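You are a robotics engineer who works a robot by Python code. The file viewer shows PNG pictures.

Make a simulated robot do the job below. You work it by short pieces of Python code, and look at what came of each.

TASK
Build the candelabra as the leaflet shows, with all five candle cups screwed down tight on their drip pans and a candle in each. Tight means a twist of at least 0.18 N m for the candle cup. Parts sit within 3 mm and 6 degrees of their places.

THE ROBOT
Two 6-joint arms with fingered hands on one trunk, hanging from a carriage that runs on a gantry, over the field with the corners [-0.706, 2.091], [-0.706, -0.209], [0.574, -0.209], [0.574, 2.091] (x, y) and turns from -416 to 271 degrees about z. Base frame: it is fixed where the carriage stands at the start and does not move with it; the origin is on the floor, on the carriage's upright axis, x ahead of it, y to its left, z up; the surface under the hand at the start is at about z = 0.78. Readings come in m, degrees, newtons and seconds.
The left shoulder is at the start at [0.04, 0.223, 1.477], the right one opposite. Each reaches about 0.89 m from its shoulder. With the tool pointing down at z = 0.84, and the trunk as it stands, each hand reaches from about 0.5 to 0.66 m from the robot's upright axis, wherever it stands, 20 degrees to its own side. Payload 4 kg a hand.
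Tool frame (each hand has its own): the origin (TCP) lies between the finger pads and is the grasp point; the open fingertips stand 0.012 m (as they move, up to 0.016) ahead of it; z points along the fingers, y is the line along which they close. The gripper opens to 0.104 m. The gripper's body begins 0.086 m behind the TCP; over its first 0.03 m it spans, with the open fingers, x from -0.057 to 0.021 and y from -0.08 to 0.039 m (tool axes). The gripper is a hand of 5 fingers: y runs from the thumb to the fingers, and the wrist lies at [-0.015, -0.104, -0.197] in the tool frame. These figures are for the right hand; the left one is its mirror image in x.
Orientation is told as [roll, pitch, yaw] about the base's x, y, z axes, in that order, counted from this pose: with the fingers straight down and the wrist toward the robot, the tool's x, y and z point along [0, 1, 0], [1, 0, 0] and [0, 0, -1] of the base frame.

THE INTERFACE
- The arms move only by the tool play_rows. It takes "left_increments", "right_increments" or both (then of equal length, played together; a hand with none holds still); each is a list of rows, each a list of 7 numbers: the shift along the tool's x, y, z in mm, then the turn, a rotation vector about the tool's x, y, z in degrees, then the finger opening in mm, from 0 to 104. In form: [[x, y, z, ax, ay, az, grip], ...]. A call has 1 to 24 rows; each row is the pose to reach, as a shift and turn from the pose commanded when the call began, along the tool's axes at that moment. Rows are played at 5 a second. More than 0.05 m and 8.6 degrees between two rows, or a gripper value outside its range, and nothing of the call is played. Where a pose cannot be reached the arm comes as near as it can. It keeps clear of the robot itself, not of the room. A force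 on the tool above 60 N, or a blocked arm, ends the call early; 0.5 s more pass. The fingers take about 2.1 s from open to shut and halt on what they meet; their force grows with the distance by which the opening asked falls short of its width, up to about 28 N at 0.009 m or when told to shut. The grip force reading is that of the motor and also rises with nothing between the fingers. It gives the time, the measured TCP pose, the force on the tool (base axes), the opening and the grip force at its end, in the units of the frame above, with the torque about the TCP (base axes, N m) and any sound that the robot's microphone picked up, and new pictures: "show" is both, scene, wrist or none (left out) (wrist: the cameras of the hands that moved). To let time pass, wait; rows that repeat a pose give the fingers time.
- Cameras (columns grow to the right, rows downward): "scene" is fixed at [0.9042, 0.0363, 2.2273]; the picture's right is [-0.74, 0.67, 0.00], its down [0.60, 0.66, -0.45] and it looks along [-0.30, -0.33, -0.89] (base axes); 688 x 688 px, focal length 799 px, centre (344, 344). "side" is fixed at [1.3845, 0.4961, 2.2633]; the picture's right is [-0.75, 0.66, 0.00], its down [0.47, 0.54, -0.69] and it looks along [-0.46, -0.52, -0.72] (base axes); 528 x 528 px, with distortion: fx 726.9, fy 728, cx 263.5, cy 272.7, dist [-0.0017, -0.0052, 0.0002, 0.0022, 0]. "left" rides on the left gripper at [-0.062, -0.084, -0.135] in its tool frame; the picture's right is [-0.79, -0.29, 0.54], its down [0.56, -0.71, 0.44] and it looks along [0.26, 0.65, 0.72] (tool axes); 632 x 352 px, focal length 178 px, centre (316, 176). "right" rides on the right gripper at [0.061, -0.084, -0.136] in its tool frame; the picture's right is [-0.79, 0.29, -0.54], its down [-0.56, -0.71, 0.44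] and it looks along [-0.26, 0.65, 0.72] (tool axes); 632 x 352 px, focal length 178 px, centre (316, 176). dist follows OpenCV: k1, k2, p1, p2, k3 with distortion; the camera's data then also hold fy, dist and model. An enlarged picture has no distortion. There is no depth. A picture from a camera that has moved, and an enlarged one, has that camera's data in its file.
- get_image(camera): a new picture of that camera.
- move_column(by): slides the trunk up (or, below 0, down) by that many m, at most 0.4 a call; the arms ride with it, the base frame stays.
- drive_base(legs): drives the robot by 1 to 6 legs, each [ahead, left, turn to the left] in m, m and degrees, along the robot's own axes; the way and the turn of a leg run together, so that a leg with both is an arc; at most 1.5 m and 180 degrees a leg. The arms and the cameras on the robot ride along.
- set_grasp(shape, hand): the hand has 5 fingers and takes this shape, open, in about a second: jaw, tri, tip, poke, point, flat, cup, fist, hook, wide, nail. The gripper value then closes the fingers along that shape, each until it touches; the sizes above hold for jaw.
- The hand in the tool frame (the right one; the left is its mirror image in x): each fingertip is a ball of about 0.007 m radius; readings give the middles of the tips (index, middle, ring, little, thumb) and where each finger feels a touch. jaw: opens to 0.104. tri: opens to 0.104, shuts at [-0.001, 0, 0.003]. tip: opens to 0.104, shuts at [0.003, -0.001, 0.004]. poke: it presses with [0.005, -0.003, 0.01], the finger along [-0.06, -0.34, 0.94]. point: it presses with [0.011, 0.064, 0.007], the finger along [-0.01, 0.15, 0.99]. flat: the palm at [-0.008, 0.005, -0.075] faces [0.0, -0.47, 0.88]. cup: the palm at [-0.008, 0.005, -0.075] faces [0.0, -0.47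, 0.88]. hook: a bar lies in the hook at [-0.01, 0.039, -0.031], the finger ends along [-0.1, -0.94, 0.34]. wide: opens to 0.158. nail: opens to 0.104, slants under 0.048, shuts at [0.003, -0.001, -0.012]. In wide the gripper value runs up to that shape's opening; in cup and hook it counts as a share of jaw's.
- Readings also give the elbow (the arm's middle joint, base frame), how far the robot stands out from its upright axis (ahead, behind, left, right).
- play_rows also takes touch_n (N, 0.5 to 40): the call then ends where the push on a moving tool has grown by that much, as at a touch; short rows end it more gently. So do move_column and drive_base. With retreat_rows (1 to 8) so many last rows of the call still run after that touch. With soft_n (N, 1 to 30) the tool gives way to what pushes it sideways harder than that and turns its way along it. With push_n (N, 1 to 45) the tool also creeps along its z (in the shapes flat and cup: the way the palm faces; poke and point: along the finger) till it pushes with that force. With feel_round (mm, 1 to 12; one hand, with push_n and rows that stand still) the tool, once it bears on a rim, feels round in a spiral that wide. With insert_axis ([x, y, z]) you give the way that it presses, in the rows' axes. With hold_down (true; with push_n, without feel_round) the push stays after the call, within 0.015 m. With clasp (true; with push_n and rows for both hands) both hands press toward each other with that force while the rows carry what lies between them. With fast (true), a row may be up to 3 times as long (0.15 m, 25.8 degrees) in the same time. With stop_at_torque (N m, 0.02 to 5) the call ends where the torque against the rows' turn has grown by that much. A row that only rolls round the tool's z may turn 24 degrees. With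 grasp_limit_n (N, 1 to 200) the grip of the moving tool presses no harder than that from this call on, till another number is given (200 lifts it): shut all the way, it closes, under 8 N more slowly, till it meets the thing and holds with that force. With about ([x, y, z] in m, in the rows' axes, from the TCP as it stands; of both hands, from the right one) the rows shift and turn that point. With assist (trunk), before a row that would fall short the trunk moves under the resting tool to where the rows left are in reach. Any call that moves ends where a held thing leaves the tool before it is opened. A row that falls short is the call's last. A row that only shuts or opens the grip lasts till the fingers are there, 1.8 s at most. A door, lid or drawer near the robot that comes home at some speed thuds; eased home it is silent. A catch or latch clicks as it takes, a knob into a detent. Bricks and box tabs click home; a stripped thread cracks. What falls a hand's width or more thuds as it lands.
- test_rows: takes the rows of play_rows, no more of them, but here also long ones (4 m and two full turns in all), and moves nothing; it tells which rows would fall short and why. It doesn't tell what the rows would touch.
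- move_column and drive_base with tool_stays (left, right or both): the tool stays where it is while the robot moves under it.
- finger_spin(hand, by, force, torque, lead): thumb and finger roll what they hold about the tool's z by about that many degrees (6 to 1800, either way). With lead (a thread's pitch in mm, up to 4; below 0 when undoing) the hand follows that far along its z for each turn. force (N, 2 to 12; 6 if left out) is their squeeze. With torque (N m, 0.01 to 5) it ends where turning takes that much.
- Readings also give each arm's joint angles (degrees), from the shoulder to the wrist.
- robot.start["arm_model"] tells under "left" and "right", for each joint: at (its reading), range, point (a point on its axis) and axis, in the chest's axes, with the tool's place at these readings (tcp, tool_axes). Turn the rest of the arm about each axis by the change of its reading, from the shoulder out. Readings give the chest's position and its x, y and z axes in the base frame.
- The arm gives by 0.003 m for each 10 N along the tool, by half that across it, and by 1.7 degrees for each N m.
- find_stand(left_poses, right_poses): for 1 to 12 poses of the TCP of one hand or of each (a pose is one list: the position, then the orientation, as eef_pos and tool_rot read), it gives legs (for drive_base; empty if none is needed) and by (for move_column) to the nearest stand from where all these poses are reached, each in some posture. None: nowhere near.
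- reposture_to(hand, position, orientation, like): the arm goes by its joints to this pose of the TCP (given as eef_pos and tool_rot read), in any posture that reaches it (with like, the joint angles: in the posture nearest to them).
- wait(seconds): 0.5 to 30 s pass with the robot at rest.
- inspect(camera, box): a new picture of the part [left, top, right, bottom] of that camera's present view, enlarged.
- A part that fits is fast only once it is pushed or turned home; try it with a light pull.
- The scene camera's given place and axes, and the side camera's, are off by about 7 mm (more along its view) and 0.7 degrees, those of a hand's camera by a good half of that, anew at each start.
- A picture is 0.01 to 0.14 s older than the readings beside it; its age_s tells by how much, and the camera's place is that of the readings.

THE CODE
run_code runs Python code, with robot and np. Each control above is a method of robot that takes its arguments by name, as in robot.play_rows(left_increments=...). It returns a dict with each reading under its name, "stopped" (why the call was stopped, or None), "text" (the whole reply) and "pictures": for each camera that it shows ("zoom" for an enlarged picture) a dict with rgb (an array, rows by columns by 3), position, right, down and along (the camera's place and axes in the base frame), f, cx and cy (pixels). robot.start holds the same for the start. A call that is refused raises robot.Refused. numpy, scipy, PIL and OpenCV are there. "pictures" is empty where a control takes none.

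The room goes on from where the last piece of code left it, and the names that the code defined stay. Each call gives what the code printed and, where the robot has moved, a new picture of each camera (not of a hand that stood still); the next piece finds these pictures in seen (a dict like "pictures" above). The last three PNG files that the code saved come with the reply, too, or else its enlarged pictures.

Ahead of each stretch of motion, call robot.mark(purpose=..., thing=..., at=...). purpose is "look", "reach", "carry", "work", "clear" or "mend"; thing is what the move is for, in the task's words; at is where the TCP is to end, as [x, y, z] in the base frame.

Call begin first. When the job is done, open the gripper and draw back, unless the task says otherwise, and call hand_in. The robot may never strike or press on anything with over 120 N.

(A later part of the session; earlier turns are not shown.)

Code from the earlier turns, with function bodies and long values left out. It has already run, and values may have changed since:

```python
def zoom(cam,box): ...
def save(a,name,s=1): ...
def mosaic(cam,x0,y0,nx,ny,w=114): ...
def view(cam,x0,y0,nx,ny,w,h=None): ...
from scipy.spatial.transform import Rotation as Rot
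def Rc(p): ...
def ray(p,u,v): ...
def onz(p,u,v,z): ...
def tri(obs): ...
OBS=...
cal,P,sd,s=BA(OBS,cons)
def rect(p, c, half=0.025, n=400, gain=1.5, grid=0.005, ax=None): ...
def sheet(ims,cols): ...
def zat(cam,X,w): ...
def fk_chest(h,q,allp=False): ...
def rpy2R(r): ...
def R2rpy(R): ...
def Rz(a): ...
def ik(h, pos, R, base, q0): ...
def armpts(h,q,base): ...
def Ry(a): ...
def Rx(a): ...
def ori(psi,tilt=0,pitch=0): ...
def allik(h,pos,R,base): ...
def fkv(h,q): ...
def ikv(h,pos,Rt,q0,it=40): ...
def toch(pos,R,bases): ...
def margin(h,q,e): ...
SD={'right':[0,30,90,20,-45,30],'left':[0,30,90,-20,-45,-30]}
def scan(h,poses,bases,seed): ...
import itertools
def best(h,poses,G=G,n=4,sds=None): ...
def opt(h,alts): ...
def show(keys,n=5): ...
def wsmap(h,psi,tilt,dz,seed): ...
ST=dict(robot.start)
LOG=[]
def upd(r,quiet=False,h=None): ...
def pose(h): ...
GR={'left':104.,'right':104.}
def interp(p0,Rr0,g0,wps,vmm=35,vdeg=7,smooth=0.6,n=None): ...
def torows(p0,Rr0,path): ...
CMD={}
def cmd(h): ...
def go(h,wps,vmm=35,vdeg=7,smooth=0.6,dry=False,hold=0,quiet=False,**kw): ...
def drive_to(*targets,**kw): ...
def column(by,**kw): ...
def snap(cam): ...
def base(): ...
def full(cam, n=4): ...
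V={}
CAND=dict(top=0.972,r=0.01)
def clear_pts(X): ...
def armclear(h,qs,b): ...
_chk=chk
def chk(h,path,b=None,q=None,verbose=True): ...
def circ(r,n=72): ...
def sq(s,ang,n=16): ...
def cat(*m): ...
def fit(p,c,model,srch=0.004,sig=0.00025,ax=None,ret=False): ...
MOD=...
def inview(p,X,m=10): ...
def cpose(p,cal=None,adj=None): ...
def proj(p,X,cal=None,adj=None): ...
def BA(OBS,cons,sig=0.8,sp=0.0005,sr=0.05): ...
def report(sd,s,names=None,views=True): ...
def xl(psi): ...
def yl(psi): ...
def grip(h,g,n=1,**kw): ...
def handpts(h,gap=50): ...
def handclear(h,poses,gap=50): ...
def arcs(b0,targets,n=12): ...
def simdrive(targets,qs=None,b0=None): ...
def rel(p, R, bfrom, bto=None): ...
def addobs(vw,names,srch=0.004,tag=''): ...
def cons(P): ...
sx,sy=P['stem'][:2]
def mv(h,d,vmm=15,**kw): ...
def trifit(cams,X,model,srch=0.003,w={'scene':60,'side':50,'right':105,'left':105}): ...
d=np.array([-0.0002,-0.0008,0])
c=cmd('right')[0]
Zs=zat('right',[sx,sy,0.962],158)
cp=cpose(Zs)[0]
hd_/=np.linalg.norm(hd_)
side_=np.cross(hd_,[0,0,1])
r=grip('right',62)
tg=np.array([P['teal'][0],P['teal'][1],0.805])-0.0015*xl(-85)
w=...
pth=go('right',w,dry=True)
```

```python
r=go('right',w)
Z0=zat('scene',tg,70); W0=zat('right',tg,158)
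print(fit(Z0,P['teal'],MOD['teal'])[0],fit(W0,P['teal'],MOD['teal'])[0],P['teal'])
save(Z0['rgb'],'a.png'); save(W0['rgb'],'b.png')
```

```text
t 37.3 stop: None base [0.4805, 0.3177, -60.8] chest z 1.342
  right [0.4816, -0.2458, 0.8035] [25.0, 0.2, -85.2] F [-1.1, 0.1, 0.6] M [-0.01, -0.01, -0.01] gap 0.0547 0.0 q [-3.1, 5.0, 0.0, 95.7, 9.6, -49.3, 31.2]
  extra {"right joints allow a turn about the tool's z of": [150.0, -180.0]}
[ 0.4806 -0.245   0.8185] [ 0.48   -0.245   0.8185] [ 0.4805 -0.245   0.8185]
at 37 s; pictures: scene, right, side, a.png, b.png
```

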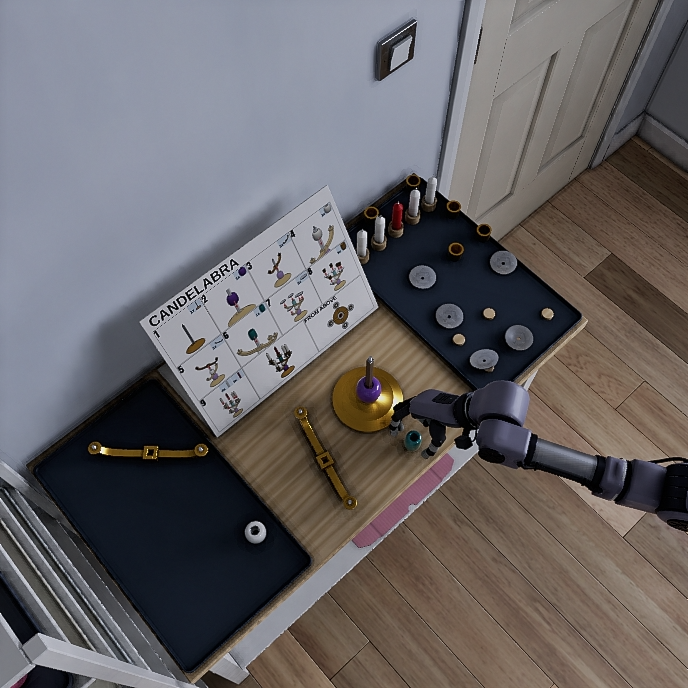

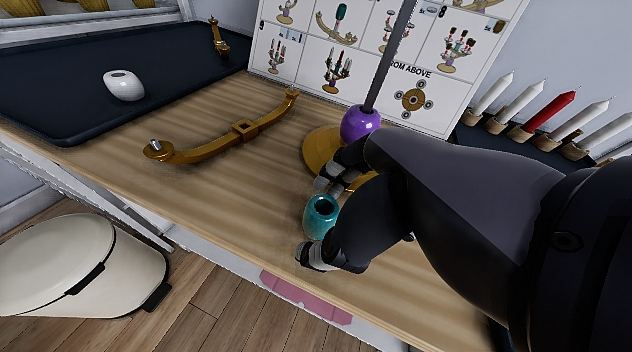

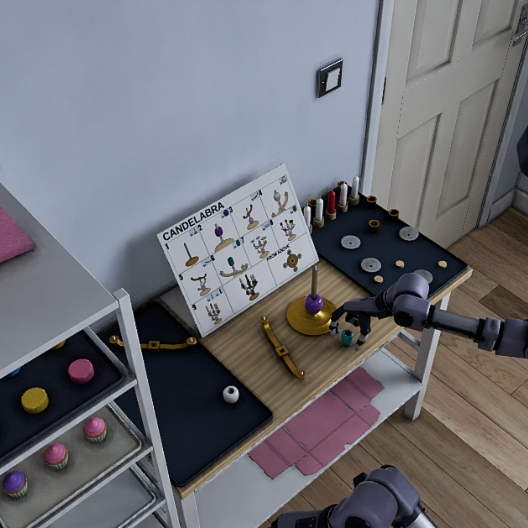

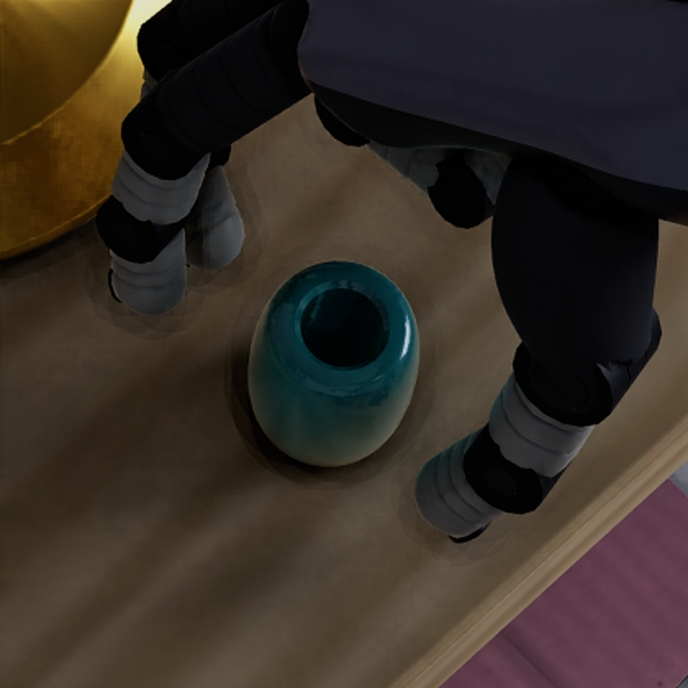

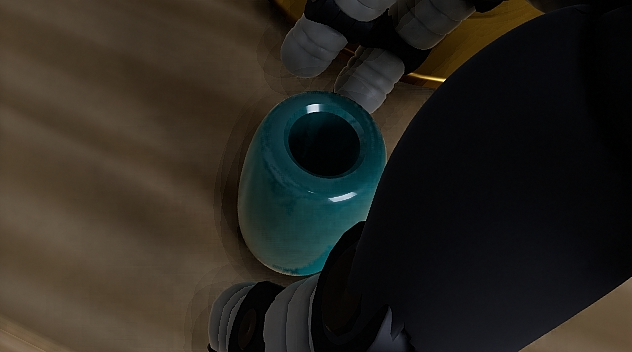

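```python
NK={'left':1,'right':1}
def fuse(h,pm=None):
    if h not in CMD: CMD[h]=pose(h); NK[h]=1; return
    p,R=CMD[h]; pm,Rm=pose(h); k=1/(min(NK[h],4)+1); NK[h]+=1
    if np.linalg.norm(pm-p)>0.005: print('  (pose is',((pm-p)*1000).round(1),'mm off the command)'); return
    CMD[h]=(p+k*(pm-p),Rot.from_rotvec(k*Rot.from_matrix(Rm@R.T).as_rotvec()).as_matrix()@R)
def go(h,wps,vmm=35,vdeg=7,smooth=0.6,dry=False,hold=0,quiet=False,fz=True,**kw):
    if h not in CMD: fuse(h)
    p0,Rr0=cmd(h); path=interp(p0,Rr0,GR[h],wps,vmm,vdeg,smooth); path+= [path[-1]]*hold
    ms=chk(h,path,verbose=dry)[0]
    if dry: print(' hand',handclear(h,path)); return path
    fo=kw.pop('force_ok',False)
    if min(ms)<-50: print('WARNING unreachable',ms); assert fo
    nch=int(np.ceil(len(path)/24)); sz=int(np.ceil(len(path)/nch))
    for i in range(0,len(path),sz):
        seg=path[i:i+sz]
        r=robot.play_rows(**{h+'_increments':torows(p0,Rr0,seg)},**kw); upd(r,True); LOG.pop()
        if r['stopped']:
            pm=pose(h)[0]; L=np.array([p0]+[s_[0] for s_ in seg]); tt=np.linspace(0,len(L)-1,2000)
            D=np.stack([np.interp(tt,np.arange(len(L)),L[:,k]) for k in range(3)],1); j=np.argmin(np.linalg.norm(D-pm,axis=1))
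            jj=min(int(tt[j]),len(seg)-1); Rm=pose(h)[1]
            CMD[h]=(D[j],seg[jj][1] if Rot.from_matrix(seg[jj][1].T@Rm).magnitude()<0.005 else Rm); GR[h]=seg[jj][2]; break
        p0,Rr0,GR[h]=seg[-1]; CMD[h]=(p0,Rr0)
    if any(k in kw for k in('push_n','soft_n','feel_round','assist')): CMD.pop(h,None)
    elif fz and not r['stopped']: fuse(h)
    upd(r,quiet,h)
    if h in CMD and not quiet: print('  cmd',CMD[h][0])
    return r
def upd(r,quiet=False,h=None):
    ST.update({k:v for k,v in r.items() if k not in('pictures',)}); LOG.append({k:v for k,v in r.items() if k!='pictures'})
    if not quiet:
        print('t %.1f'%ST['time_s'],'stop:',r.get('stopped'),'base',base().round(3))
        for hh in ([h] if h else ['left','right']):
            print(' ',hh,ST[hh+'_eef_pos'],ST[hh+'_tool_rot'],'F',r.get(hh+'_mean force',ST[hh+'_force']),'M',ST[hh+'_moment'],'gap',ST[hh+'_finger_gap'],ST[hh+'_grasp_force'],'q',ST[hh+'_joint angles'])
        ex={k:v for k,v in r.items() if k not in robot.start and 'mean force' not in k and 'joints allow' not in k and not k.startswith('stopped')}
        if ex: print('  extra',ex)
    return r
CMD['right']=(np.array([0.4812,-0.2455,0.804]),cmd('right')[1]); NK['right']=3
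c=cmd('right')[0]
r=go('right',[(c+[-0.0028,0.0004,0],None,44)],smooth=0)
r=grip('right',20,grasp_limit_n=10)
Z1=zat('scene',tg,70); W1=zat('right',tg,105)
print(fit(Z1,P['teal'],MOD['teal'])[0],fit(W1,P['teal'],MOD['teal'])[0],P['teal'])
save(np.hstack([Z0['rgb'],Z1['rgb']]),'a.png'); save(W1['rgb'],'b.png')
TEAL=dict(W=W1,pose=cmd('right'))
```

```text
t 38.6 stop: None base [  0.479   0.319 -61.341   1.342]
  right [0.4761, -0.2456, 0.8045] [25.0, 0.1, -85.2] F [0.8, -0.2, 0.4] M [0.0, -0.02, -0.02] gap 0.044 0.0 q [-3.6, 5.6, 0.0, 96.2, 10.0, -49.2, 31.4]
  cmd [ 0.4778 -0.2452  0.8041]
t 39.9 stop: None base [  0.479   0.319 -61.341   1.342]
  right [0.476, -0.2458, 0.8046] [25.0, 0.1, -85.2] F [0.17, -0.12, 0.04] M [0.0, 0.01, 0.01] gap 0.026 10.3 q [-3.6, 5.6, 0.0, 96.2, 10.0, -49.2, 31.4]
  extra {'right_touch': [[0.0061, 0.0159, 0.0031], [-0.0077, 0.0142, 0.0042], None, None, [0.001, -0.014, 0.0034]]}
  tips [[0.0066, 0.0204, 0.0041], [-0.0097, 0.0186, 0.0035], [-0.026, -0.0064, -0.0608], [-0.0419, -0.0101, -0.0659], [-0.0011, -0.0194, 0.0026]]
[ 0.4808 -0.2468  0.8185] [ 0.4792 -0.2477  0.8185] [ 0.4805 -0.245   0.8185]
at 40 s; pictures: scene, right, side, a.png, b.png
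```

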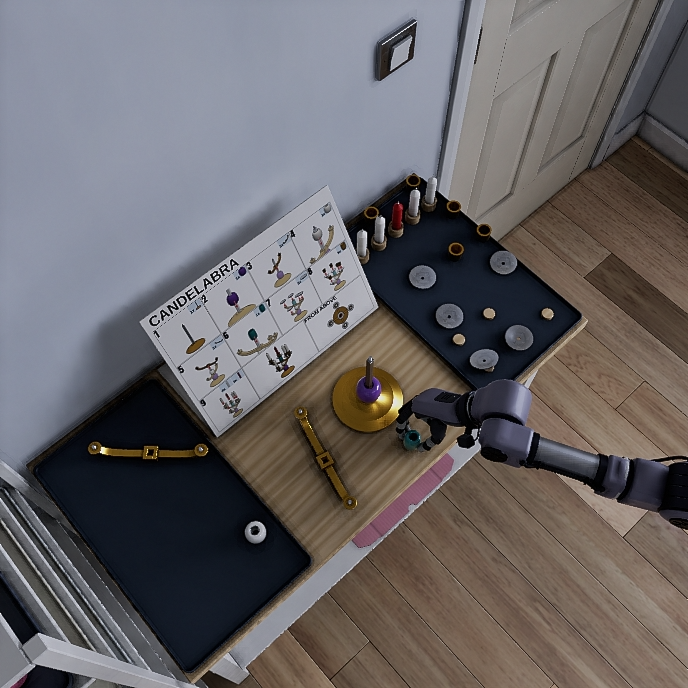

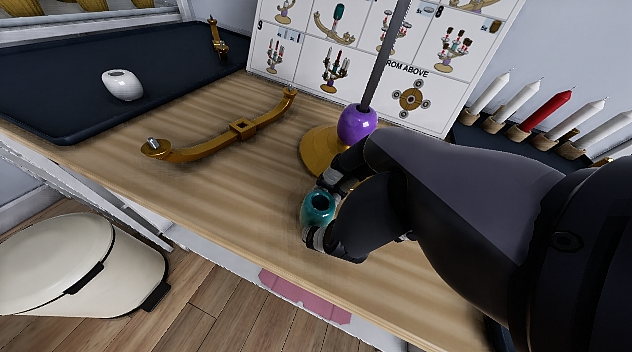

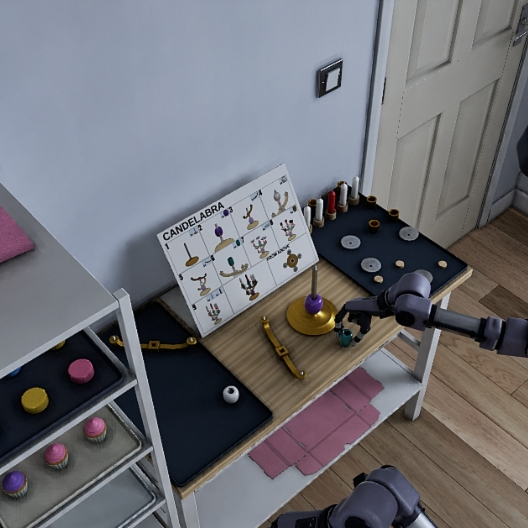

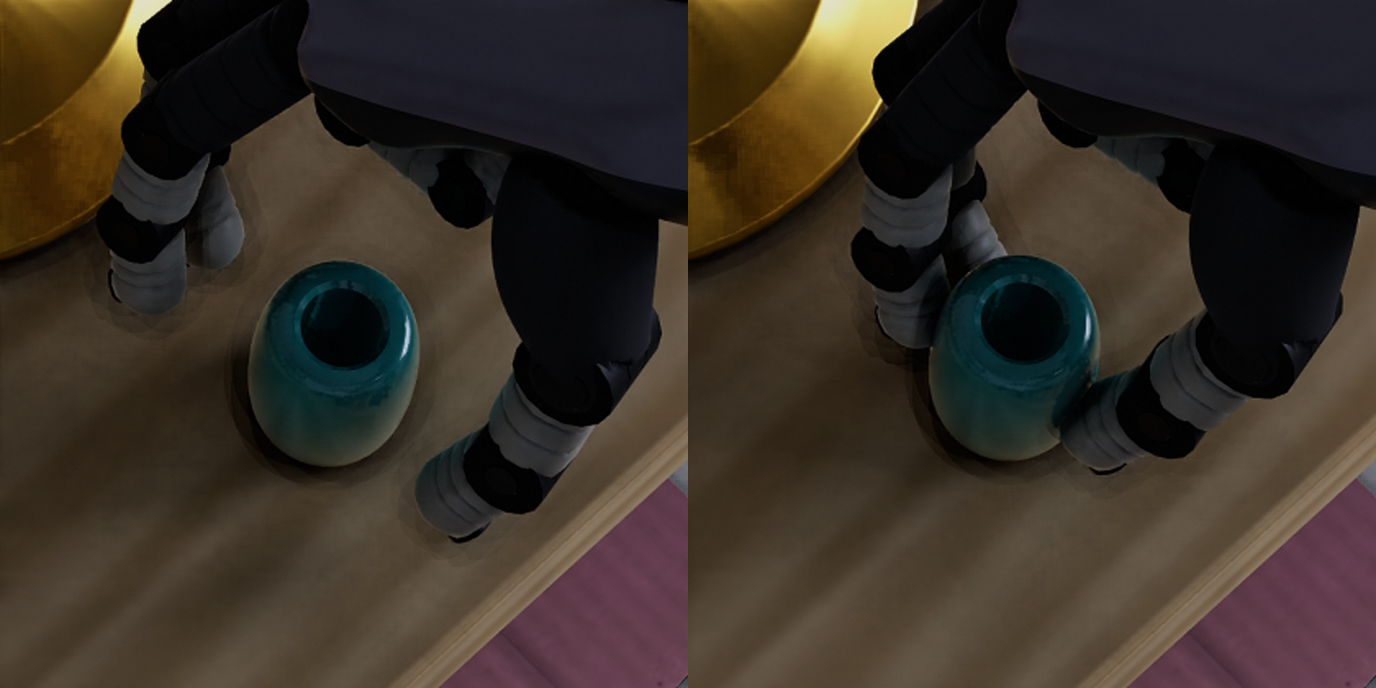

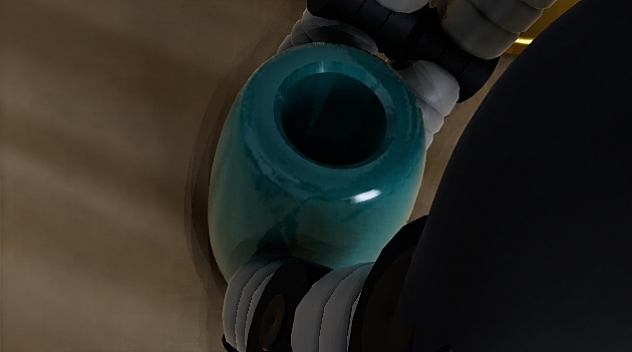

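```python
angA=np.degrees(np.arctan2(*(P['A2']-P['A1'])[1::-1])); angB=np.degrees(np.arctan2(*(P['B1']-P['B2'])[1::-1])); print(angA,angB)
G=np.array(list(itertools.product(np.arange(0.1,0.58,0.05),np.arange(-0.1,0.36,0.05),np.arange(-130,-55,10),[1.342])))
Ah=P['Ahub']; Bh=P['Bhub']; Wh=P['white']
pA=[(Ah,ori(angA-90,-25)),([sx,sy,1.0],ori(-81,-25)),([sx,sy,.857],ori(-81,-25))]
print('A'); best('left',pA,G,4,[SD['left']])
for pw in (-70,-90):
    print('A+W',pw); best('left',pA+[(Wh-[0,0,.012],ori(pw,-25))],G,3,[SD['left']])
for t in (0,-15,15):
    print('Bpick',t); best('left',[(Bh,ori(angB-90,t)),(Bh+[-.05,.05,.2],ori(angB-90,t))],G,3,[SD['left']])
    print('Bplace',t); best('left',[([sx,sy,1.0],ori(-171,t)),([sx,sy,.9],ori(-171,t))],G,3,[SD['left']])
save(np.zeros((8,8,3)),'a.png')
```

```text
75.99362882471843 -43.344663549202956
A
   [   0.35     0.35  -120.       1.342] 42 [[4, 22, 69, -22, -65, 123], [9, 40, 102, 28, -66, 56], [8, 28, 82, 22, -47, 46]]
   [   0.25     0.35  -110.       1.342] 42 [[13, 22, 57, -22, -53, 113], [19, 35, 92, 35, -67, 39], [18, 27, 71, 33, -48, 26]]
   [   0.15     0.25  -100.       1.342] 42 [[5, 24, 68, -16, -50, 106], [10, 42, 102, 45, -65, 36], [9, 30, 83, 42, -51, 20]]
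   [  0.1     0.2   -90.      1.342] 41 [[9, 20, 66, -16, -46, 95], [16, 34, 100, 46, -72, 24], [14, 25, 81, 44, -56, 9]]
  -- 219
A+W -70
   [   0.25     0.25  -100.       1.342] 33 [[5, 13, 74, -28, -57, 107], [15, 22, 107, 27, -77, 35], [10, 16, 88, 25, -56, 25], [11, 47, 49, 82, -38, -12]]
   [   0.3      0.3   -100.       1.342] 30 [[15, 7, 62, -35, -56, 109], [25, 11, 95, 18, -77, 30], [21, 9, 76, 19, -54, 23], [19, 40, 48, 68, -38, -5]]
   [   0.3      0.25  -100.       1.342] 29 [[6, 7, 74, -34, -59, 108], [17, 12, 107, 18, -80, 33], [12, 9, 88, 17, -57, 25], [2, 44, 65, 68, -34, 7]]
  -- 111
A+W -90
   [   0.35     0.3   -110.       1.342] 34 [[7, 11, 72, -32, -63, 116], [16, 20, 104, 18, -76, 42], [12, 14, 85, 16, -53, 36], [6, 51, 49, 96, -43, -28]]
   [   0.4      0.35  -120.       1.342] 30 [[8, 17, 68, -28, -67, 123], [15, 29, 100, 20, -72, 52], [12, 21, 81, 15, -50, 46], [-4, 56, 51, 106, -35, -24]]
   [   0.35     0.3   -120.       1.342] 30 [[-5, 22, 80, -23, -68, 125], [-2, 44, 113, 27, -65, 66], [-2, 29, 93, 18, -48, 53], [-15, 61, 50, 128, -35, -39]]
  -- 85
Bpick 0
   [   0.5      0.1   -110.       1.342] 38 [[20, 39, 53, 68, -57, -58], [-7, 69, 106, 75, -52, -11]]
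   [   0.45     0.05  -100.       1.342] 35 [[26, 33, 50, 63, -62, -65], [6, 54, 105, 70, -70, -21]]
   [   0.55     0.1   -110.       1.342] 35 [[17, 35, 62, 60, -56, -49], [1, 56, 109, 62, -65, -8]]
  -- 47
Bplace 0
   [   0.3      0.35  -130.       1.342] 45 [[2, 73, 81, 102, -67, -56], [9, 57, 69, 90, -70, -66]]
   [   0.25     0.25  -120.       1.342] 45 [[-11, 81, 99, 109, -55, -54], [-2, 58, 89, 90, -66, -59]]
   [   0.25     0.35  -130.       1.342] 45 [[-5, 79, 75, 115, -64, -66], [7, 61, 62, 96, -70, -73]]
  -- 175
Bpick -15
   [  0.4    -0.1   -90.      1.342] 35 [[20, 35, 56, 73, -78, -64], [-6, 69, 109, 98, -64, -27]]
   [   0.5      0.    -100.       1.342] 34 [[21, 33, 58, 70, -72, -54], [1, 58, 110, 83, -69, -13]]
   [   0.55     0.05  -110.       1.342] 34 [[15, 39, 60, 76, -65, -49], [-12, 74, 110, 90, -49, -7]]
  -- 24
Bplace -15
   [   0.4      0.25  -130.       1.342] 42 [[-1, 69, 99, 101, -69, -33], [2, 52, 88, 88, -73, -42]]
   [   0.35     0.25  -130.       1.342] 41 [[-16, 86, 96, 123, -56, -47], [-4, 60, 86, 98, -69, -48]]
   [   0.25     0.2   -120.       1.342] 39 [[-11, 81, 97, 118, -66, -51], [-2, 59, 87, 98, -76, -55]]
  -- 133
Bpick 15
   [   0.55     0.15  -110.       1.342] 39 [[22, 29, 58, 44, -46, -51], [10, 41, 105, 40, -72, -18]]
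   [  0.35    0.    -90.      1.342] 37 [[25, 31, 54, 59, -56, -78], [6, 51, 107, 61, -67, -35]]
   [   0.5      0.15  -110.       1.342] 36 [[23, 34, 51, 53, -46, -60], [5, 52, 103, 49, -64, -17]]
  -- 78
Bplace 15
   [   0.1      0.25  -110.       1.342] 50 [[-3, 75, 89, 106, -59, -76], [4, 58, 78, 91, -65, -84]]
   [   0.2      0.35  -120.       1.342] 50 [[9, 66, 82, 91, -65, -68], [13, 53, 69, 83, -65, -80]]
   [   0.15     0.25  -110.       1.342] 47 [[0, 69, 97, 95, -61, -66], [3, 53, 86, 83, -64, -76]]
  -- 213
at 40 s; pictures: a.png
```

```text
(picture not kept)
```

```python
def clear_pts(X):
    d={}
    d['wall']=X[:,1]+0.707
    dx=np.maximum(1.06-X[:,0],0);dy=np.maximum(X[:,1]+0.215,0);dz=np.maximum(X[:,2]-1.44,0); d['shelf']=np.sqrt(dx**2+dy**2+dz**2)
    a=np.array([-0.5035,0.778]);b=np.array([-0.652,1.044]); t=np.clip(((X[:,1:]-a)@(b-a))/((b-a)@(b-a)),0,1)
    dyz=np.linalg.norm(X[:,1:]-(a+t[:,None]*(b-a)),axis=1); dx=np.maximum(np.maximum(0.325-X[:,0],X[:,0]-0.747),0); d['leaf']=np.hypot(dyz,dx)
    dr=np.maximum(np.linalg.norm(X[:,:2]-[sx,sy],axis=1)-CAND['r'],0); d['cand']=np.hypot(dr,np.maximum(X[:,2]-CAND['top'],0))
    dx=np.maximum(np.maximum(0.02-X[:,0],X[:,0]-1.045),0); dy=np.maximum(X[:,1]+0.19,0); d['table']=np.sqrt(dx**2+dy**2+np.maximum(X[:,2]-0.777,0)**2)
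    return d
L1=(0.27,0.25,-100)
robot.mark(purpose='carry',thing='teal bead',at=[0.415,-0.305,1.01])
w=[(cmd('right')[0]+[0,0,0.04],None,None,20),([0.415,-0.305,1.01],ori(-88,25))]
pth=go('right',w,dry=True)
qe=_chk('right',pth,verbose=False)[1][-1]
simdrive([L1],{'right':qe})
r=go('right',w)
assert r['right_finger_gap']>0.022
robot.mark(purpose='reach',thing='first arm',at=Ah.tolist())
r=drive_to(L1)
r=upd(robot.set_grasp(shape='tri',hand='left'),h='left')
V['l2']=full('left'); V['l2']['vid']='l2'
save(V['l2']['rgb'],'a.png',0.6)
```

```text
chk 10 rows; margins [28, 28, 29, 31, 34, 31, 28, 26, 25, 25] q end [  4.  30. 119.  25. -76.  50.] max step 5.0 elbow [0.1744 0.0491 1.0477] wrist [ 0.3145 -0.204   1.1825]
 arm clearance {'wall': 0.421, 'shelf': 0.586, 'leaf': 0.312, 'cand': 0.146, 'table': 0.115}
 hand {'wall': 0.34, 'shelf': 0.556, 'leaf': 0.197, 'cand': 0.033, 'table': 0.009}
 x range 0.462 y min 0.25
  left arm {'wall': 0.502, 'shelf': 0.277, 'leaf': 0.433, 'cand': 0.231, 'table': 0.318} 
      hand {'wall': 0.421, 'shelf': 0.189, 'leaf': 0.306, 'cand': 0.105, 'table': 0.19} end [ 0.5513 -0.2261  0.992 ] [ -0.    0.  -90.1]
  right arm {'wall': 0.419, 'shelf': 0.691, 'leaf': 0.361, 'cand': 0.233, 'table': 0.277} 
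      hand {'wall': 0.332, 'shelf': 0.676, 'leaf': 0.237, 'cand': 0.097, 'table': 0.21} end [-0.1697 -0.1972  1.01  ] [  25.    -0.  -126.7]
t 42.8 stop: None base [  0.479   0.319 -61.336   1.342]
  right [0.4146, -0.304, 1.0102] [24.8, 0.0, -88.0] F [0.0, 0.5, -0.2] M [-0.01, -0.02, 0.02] gap 0.026 10.4 q [3.7, 30.3, 0.0, 119.3, 25.1, -76.0, 50.1]
  extra {'right_touch': [[0.0068, 0.016, 0.0038], [-0.0086, 0.0138, 0.0033], None, None, [0.0016, -0.014, 0.0026]]}
  cmd [ 0.4149 -0.3048  1.01  ]
t 45.0 stop: None base [  0.274   0.248 -99.161   1.341]
  left [0.5616, -0.2226, 0.9916] [0.0, 0.0, -89.2] F [0.3, -0.6, 0.4] M [0.01, -0.01, 0.01] gap 0.1038 0.1 q [-6.3, 28.1, 0.0, 132.3, 14.5, -88.1, 26.7]
  right [-0.1592, -0.2029, 1.0089] [25.0, -0.1, -125.8] F [0.4, -0.7, -0.5] M [-0.01, -0.01, -0.03] gap 0.0256 10.1 q [3.6, 30.3, 0.0, 119.3, 25.1, -75.9, 50.1]
  extra {'right_touch': [[0.0073, 0.0155, 0.0035], [-0.0086, 0.0151, 0.0041], None, None, [-0.0002, -0.0138, 0.0025]]}
t 45.9 stop: None base [  0.272   0.249 -99.189   1.342]
  left [0.5612, -0.223, 0.992] [0.0, 0.0, -89.3] F [-0.8, -0.5, 0.2] M [0.01, 0.03, 0.0] gap 0.1041 0.0 q [-6.3, 28.1, 0.0, 132.3, 14.5, -88.0, 26.8]
  extra {'right_touch': [[0.0074, 0.0164, 0.0029], [-0.008, 0.0144, 0.0043], None, None, [0.0024, -0.0142, 0.0033]]}
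at 46 s; pictures: scene, right, left, side, a.png
```

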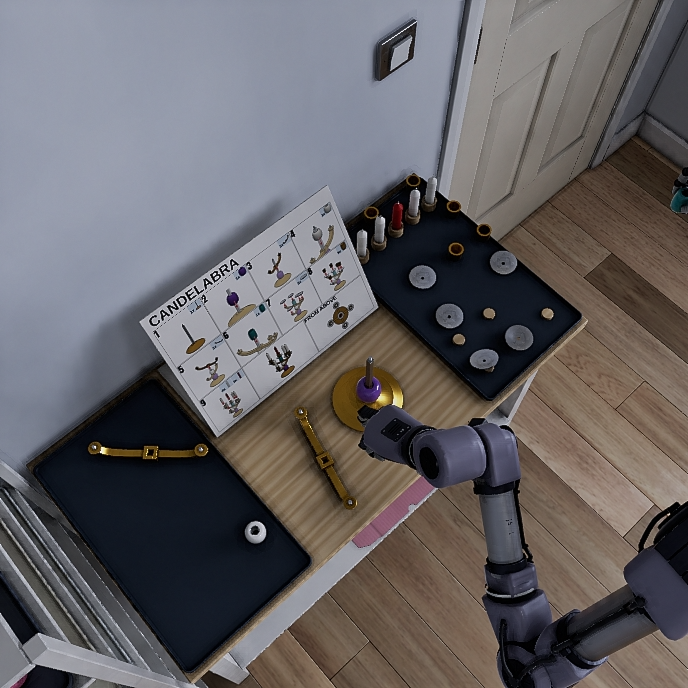

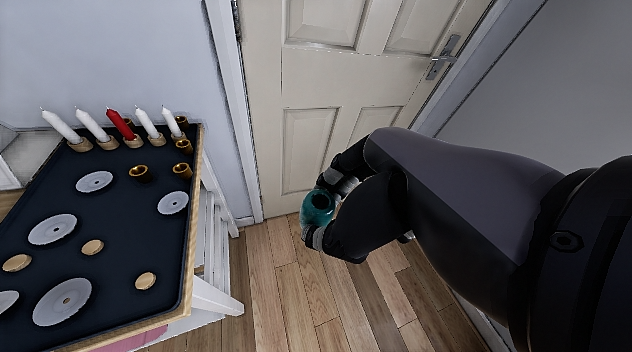

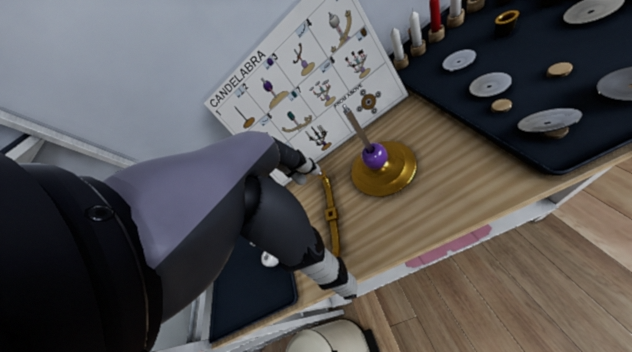

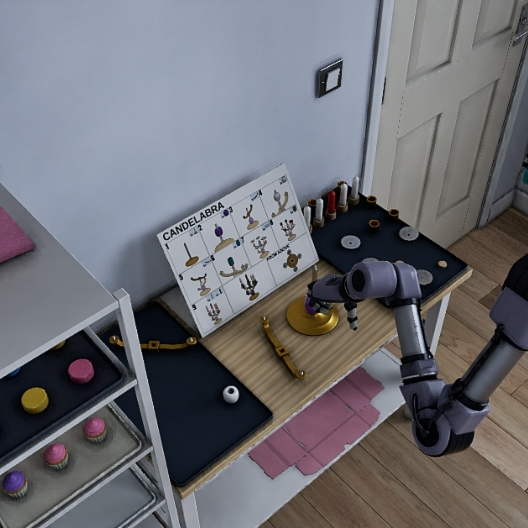

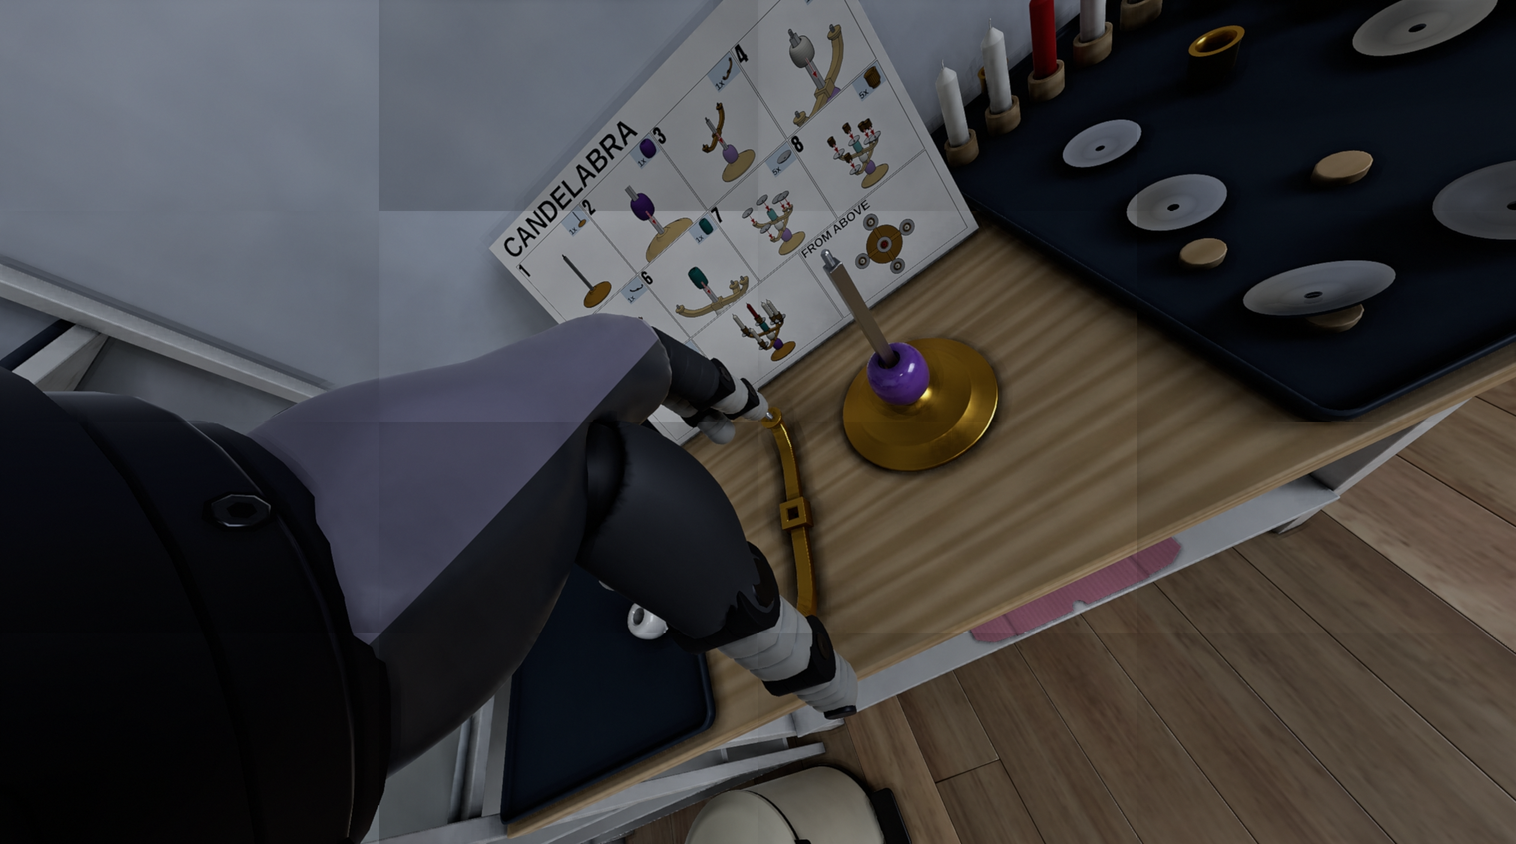

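```python
V['r7']=full('right'); V['r7']['vid']='r7'
zf=zat('scene',P['foot'],100); print('foot now',fit(zf,P['foot'],MOD['foot'],0.003)[0],P['foot'],'stem',fit(zf,P['stem'],sq(.0098,9),0.002)[0],P['stem'])
ims=addobs(V['r7'],['p1','p2','p3','p4','k1','k2','k3','c1','c2'],0.006,'r7')
MOD['stem']=sq(.0098,9)
ims+=addobs(V['l2'],['p1','p2','p3','k1','k3','c2','foot','Ahub','white'],0.007,'l2')
save(sheet(ims,6),'a.png')
```

```text
foot now [ 0.48   -0.3699  0.7804] [ 0.4798 -0.37    0.7804] stem [ 0.4799 -0.3699  0.9576] [ 0.4799 -0.3697  0.9576]
r7 p1 [-1.9 -3.8  0. ] 5.74
r7 p2 [-1.6 -3.6  0. ] 5.82
r7 p3 [-1.5 -3.8  0. ] 6.32
r7 p4 [-1.4 -3.5  0. ] 5.85
r7 k1 [-2.  -3.6  0. ] 4.4
r7 k2 [-1.9 -3.4  0. ] 4.27
r7 k3 [-1.9 -3.7  0. ] 4.52
r7 c1 [-1.3 -4.2  0. ] 3.16
r7 c2 [-2.  -3.4  0. ] 3.81
l2 p1 [-2.6 -1.5  0. ] 3.76
l2 p2 [-3.3 -1.4  0. ] 4.13
l2 p3 [-2.5 -1.5  0. ] 4.46
l2 k1 [-2.8 -1.4  0. ] 3.96
l2 k3 [-2.6 -1.5  0. ] 4.07
l2 c2 [-3.2 -1.5  0. ] 3.18
l2 foot [-1.5 -1.   0. ] 3.4
l2 Ahub [-1.6 -2.   0. ] 2.4
l2 white [-0.2 -2.2  0. ] 3.19
at 46 s; pictures: a.png
```

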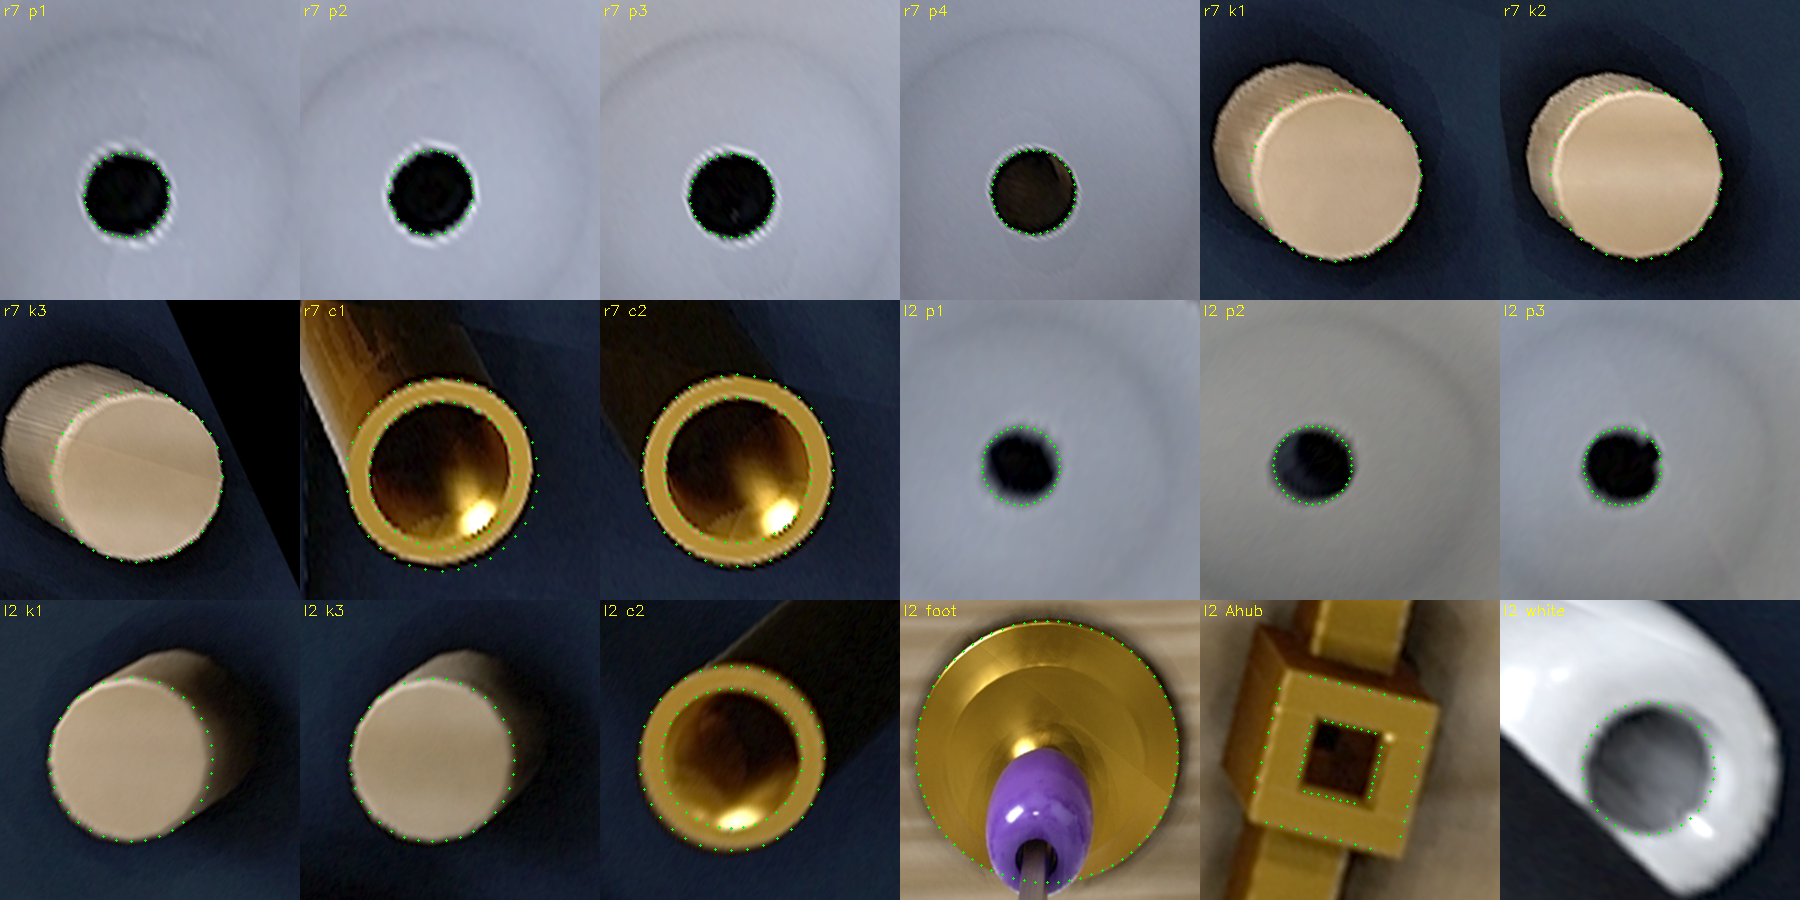

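```python
MOD['c1']=MOD['c2']=cat(circ(.0157),circ(.0121))
OBS['Ahub']=[o for o in OBS['Ahub'] if o[0] is not V['l2']]
ims=addobs(V['r7'],['c1','c2'],0.006,'r7')
sd,s=BA(OBS,cons,sp=0.001,sr=0.06); report(sd,s)
sx,sy=P['stem'][:2]; Ah=P['Ahub']
angA=np.degrees(np.arctan2(*(P['A2']-P['A1'])[1::-1])); psA=angA-90
w=[(Ah+[-0.02,0.04,0.12],ori(psA-20,-20),70),(Ah+[0,0.002,0.045],ori(psA,-25),48)]
pth=go('left',w,dry=True); save(np.zeros((8,8,3)),'a.png')
```

```text
r7 c1 [-1.4 -4.   0. ] 3.57
r7 c2 [-2.  -3.4  0. ] 4.54
scene [-1.8262  2.1879  1.5371] [-0.4787  0.0048  0.0492] sd [1.9861 2.1019 2.1259]
side [0.8125 2.2442 6.2923] [-0.5063 -0.5093  0.5128] sd [2.401  2.7665 2.5459]
left [-1.7993 -0.5586  1.9606] [ 0.4532 -0.0411  0.1329] sd [1.4    1.2102 1.9363]
right [-2.9781 -1.0552  1.9658] [ 0.2883 -0.2742 -0.091 ] sd [0.8667 1.0324 2.0134]
l0 [0.41 0.61 0.48] [ 0.002 -0.017 -0.   ]
l1 [-1.05  0.16  0.03] [ 0.002  0.019 -0.029]
l2 [ 0.2  -0.48 -0.4 ] [-0.009 -0.012  0.015]
r0 [-0.51 -0.21  0.22] [ 0.02  -0.028 -0.049]
r1 [-0.29  0.02 -1.  ] [0.006 0.017 0.014]
r2 [ 0.58 -0.25 -0.47] [ 0.006  0.005 -0.007]
r3 [0.5  0.21 0.48] [-0.003  0.     0.014]
r5 [-0.14 -1.    0.66] [-0.039  0.007  0.009]
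r7 [0.12 0.88 0.08] [ 0.017 -0.005  0.022]
stem [ 0.4787 -0.3698  0.9591] [0.7 0.8 2.2] [0.4, 0.4, 0.8]
boss [ 0.4785 -0.3699  0.8054] [0.7 0.8 2.3] [0.4, 0.3, 0.3]
A1 [ 0.6008 -0.4247  0.813 ] [0.8 0.9 2.3] [0.4, 0.1, 0.3, 0.3, 0.5, 0.2]
A2 [ 0.6481 -0.2342  0.813 ] [0.7 0.7 2.3] [0.2, 0.4, 0.3, 0.3, 0.5, 0.2]
Ahub [ 0.6246 -0.3296  0.7927] [0.8 0.8 2.3] [0.4, 0.6, 0.7, 0.3, 1.2, 0.5, 0.5]
B1 [ 0.9289 -0.625   0.8172] [1.2 1.1 2.4] [0.4, 0.1, 0.1, 0.2, 0.1]
B2 [ 0.786  -0.4905  0.8172] [1.  0.9 2.3] [0.2, 0.1, 0.2, 0.5, 0.3]
Bhub [ 0.8572 -0.5577  0.7969] [1.1 1.  2.4] [0.5, 0.5, 0.7, 0.7, 0.4, 0.4]
teal [ 0.4791 -0.245   0.82  ] [0.7 0.8 2.3] [0.1, 0.2, 0.2]
white [ 0.8063 -0.3105  0.8121] [0.9 0.8 2.3] [0.2, 0.2, 0.1, 0.4, 0.3, 0.4, 0.0, 0.2, 0.3]
purple [ 0.9916 -0.5357  0.8255] [1.3 1.1 2.4] [0.3, 1.1, 0.4, 0.4, 0.5]
p1 [ 0.2097 -0.4913  0.7837] [0.8 1.1 2.4] [0.3, 0.3, 0.1, 0.1]
p2 [ 0.0584 -0.4021  0.7848] [0.9 1.2 2.4] [0.2, 0.1, 0.1, 0.1]
p3 [ 0.2337 -0.3891  0.7837] [0.8 1.  2.4] [0.3, 0.5, 0.3, 0.1, 0.2, 0.2]
p4 [ 0.1694 -0.2589  0.792 ] [0.8 1.  2.4] [0.1, 0.2, 0.0]
p5 [ 0.2552 -0.2709  0.7901] [0.8 0.9 2.4] [0.1, 0.9, 0.7]
k1 [ 0.1695 -0.3391  0.7883] [0.8 1.  2.4] [0.2, 0.2, 0.4, 0.1, 0.4]
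k2 [ 0.0813 -0.2589  0.7883] [0.8 1.  2.4] [0.3, 0.3, 0.0]
k3 [ 0.2576 -0.3391  0.7883] [0.7 0.9 2.4] [0.2, 0.4, 0.5, 0.1, 0.2, 0.3]
c1 [ 0.0446 -0.4772  0.814 ] [0.9 1.2 2.4] [0.2, 0.2, 0.4]
c2 [ 0.1226 -0.4835  0.8138] [0.9 1.2 2.4] [0.3, 0.4, 0.3, 0.4]
cand1 [ 0.2698 -0.6141  0.8898] [1.3 1.5 2.9] [0.0, 0.0]
leafR [ 0.3242 -0.5037  0.7807] [0.9 1.1 2.5] [1.0, 0.1, 1.5]
leafL [ 0.7451 -0.5033  0.7808] [1.  1.  2.5] [0.2, 0.3]
held [ 0.491  -0.3668  1.0577] [0.8 1.  2.2] [0.2, 0.5, 0.6]
foot [ 0.4785 -0.37    0.7818] [0.7 0.8 2.3] [0.2, 0.2, 0.3, 0.6, 0.8]
cost 24.276143974697277 164
 chk 14 rows; margins [12, 14, 16, 18, 21, 24, 27, 30, 33, 37, 36, 34, 33, 33] q end [  5.  10.  84. -28. -66. 102.] max step 8.0 elbow [0.5362 0.1051 1.0074] wrist [ 0.5466 -0.2085  1.0101]
 arm clearance {'wall': 0.423, 'shelf': 0.428, 'leaf': 0.279, 'cand': 0.105, 'table': 0.139}
 hand {'wall': 0.348, 'shelf': 0.36, 'leaf': 0.155, 'cand': 0.068, 'table': 0.038}
at 46 s; pictures: a.png
```

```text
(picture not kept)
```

```python
TA=-24
tg=np.array([Ah[0],Ah[1],0.7935])+0.0020*xl(psA)
w=[(tg+[-0.02,0.04,0.12],ori(psA-20,-20),70),(tg+[0,0,0.025],ori(psA,TA),44)]
r=go('left',w)
W0=zat('left',Ah,158); W0['vid']='l3'
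X,vis,s=fit(W0,Ah,MOD['Ahub']); print(X,Ah,r['left_fingertips'])
save(W0['rgb'],'a.png',1.5); save(zat('scene',Ah,80)['rgb'],'b.png')
```

```text
t 49.2 stop: None base [  0.272   0.249 -99.189   1.342]
  left [0.6243, -0.3284, 0.8185] [-24.0, 0.1, -14.0] F [-0.4, -0.7, -0.6] M [-0.02, 0.01, 0.01] gap 0.0437 0.0 q [5.8, 9.5, 0.0, 79.5, -29.4, -63.5, 102.8]
  extra {'right_touch': [[0.0057, 0.0156, 0.0028], [-0.0083, 0.0151, 0.0052], None, None, [0.001, -0.0143, 0.003]]}
  cmd [ 0.6247 -0.3281  0.8185]
[ 0.6237 -0.3306  0.7927] [ 0.6246 -0.3296  0.7927] [[-0.0076, 0.0284, 0.0036], [0.0096, 0.0276, 0.0038], [0.0262, -0.0072, -0.0569], [0.0423, -0.0093, -0.0632], [-0.0003, -0.0273, 0.0033]]
at 49 s; pictures: scene, left, side, a.png, b.png
```

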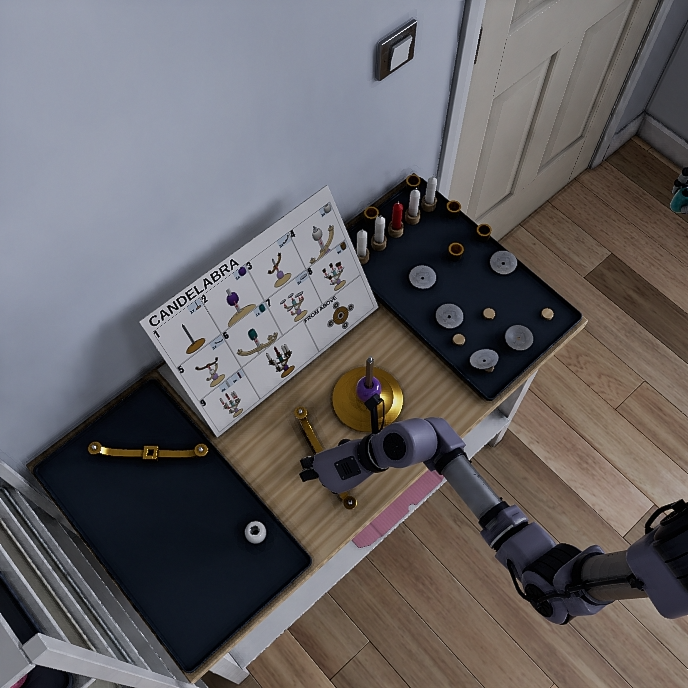

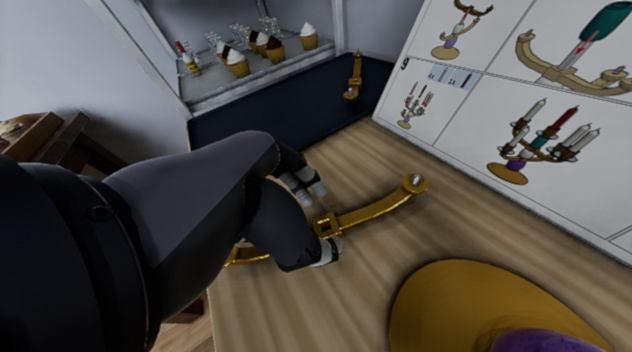

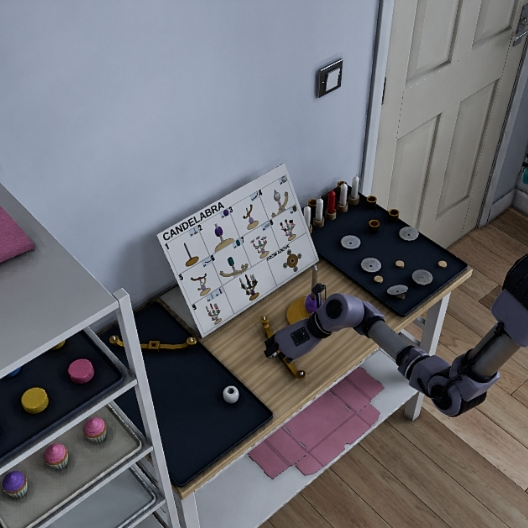

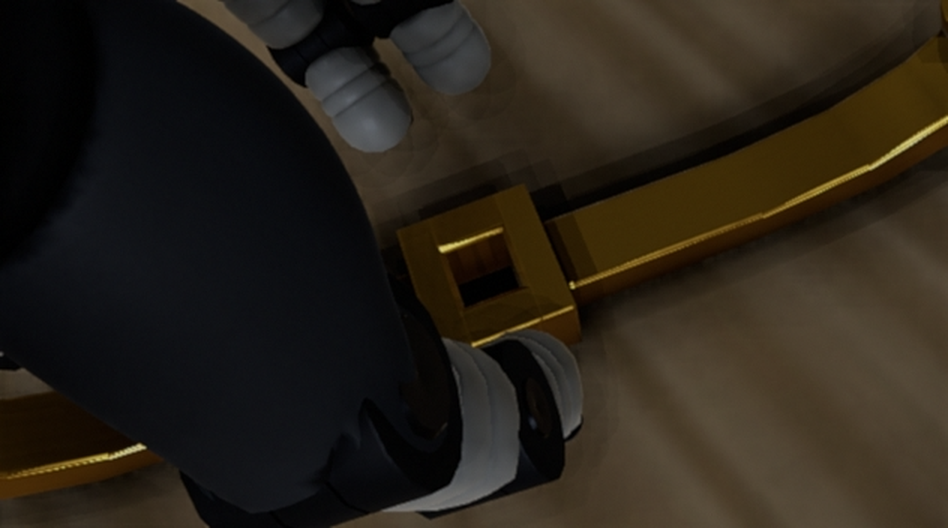

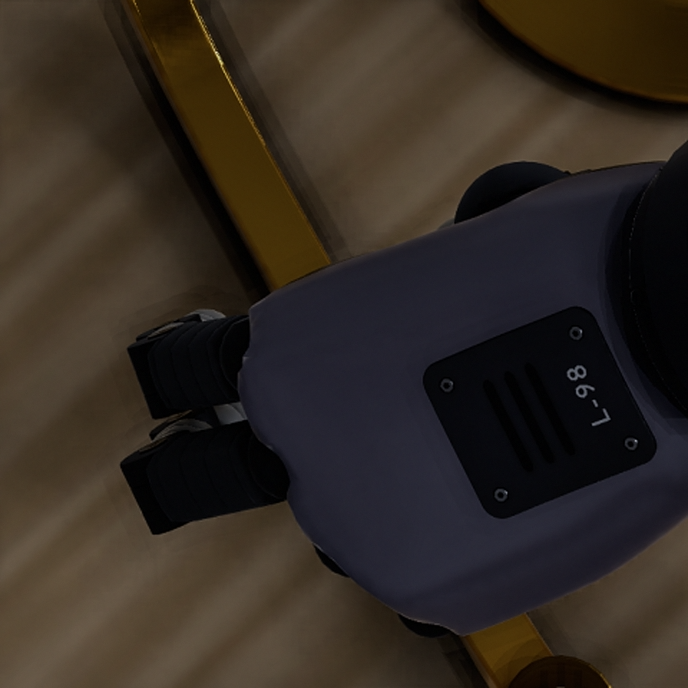

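```python
c=cmd('left')[0]; c2=c-0.0015*xl(psA)-[0.0004,0,0]
r=go('left',[(c2+[0,0,-0.018],None,40,6),(c2+[0,0,-0.031],None,40,1.5)],touch_n=2)
print(r['left_fingertips'])
p,R=pose('left'); print('tips world z',[round((p+R@np.array(t))[2],4) for t in r['left_fingertips']])
W0=zat('left',Ah,158); save(W0['rgb'],'a.png',1.5)
```

```text
t 51.8 stop: stopped in row 10 (left hand): the force on the tool changed by as much as was asked; the commanded pose now lies on the row's line, as far along as the tool got base [  0.272   0.249 -99.189   1.342]
  left [0.6252, -0.3286, 0.7956] [-23.9, -0.1, -13.9] F [0.4, -0.1, 2.1] M [-0.04, -0.05, 0.03] gap 0.0409 0.1 q [6.5, 9.1, 0.0, 74.3, -31.2, -59.7, 105.3]
  extra {'left_touch': [None, [0.0142, 0.0251, 0.0118], None, None, None], 'right_touch': [[0.0061, 0.0165, 0.0032], [-0.0081, 0.0144, 0.0047], None, None, [0.0014, -0.0144, 0.0024]]}
  cmd [ 0.6239 -0.3295  0.7956]
[[-0.0071, 0.0274, 0.0043], [0.0103, 0.0274, 0.0036], [0.0257, -0.0072, -0.0551], [0.0424, -0.0104, -0.062], [-0.0003, -0.0273, 0.0033]]
tips world z [np.float64(0.7946), np.float64(0.7882), np.float64(0.8356), np.float64(0.8351), np.float64(0.7927)]
at 52 s; pictures: scene, left, side, a.png
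```

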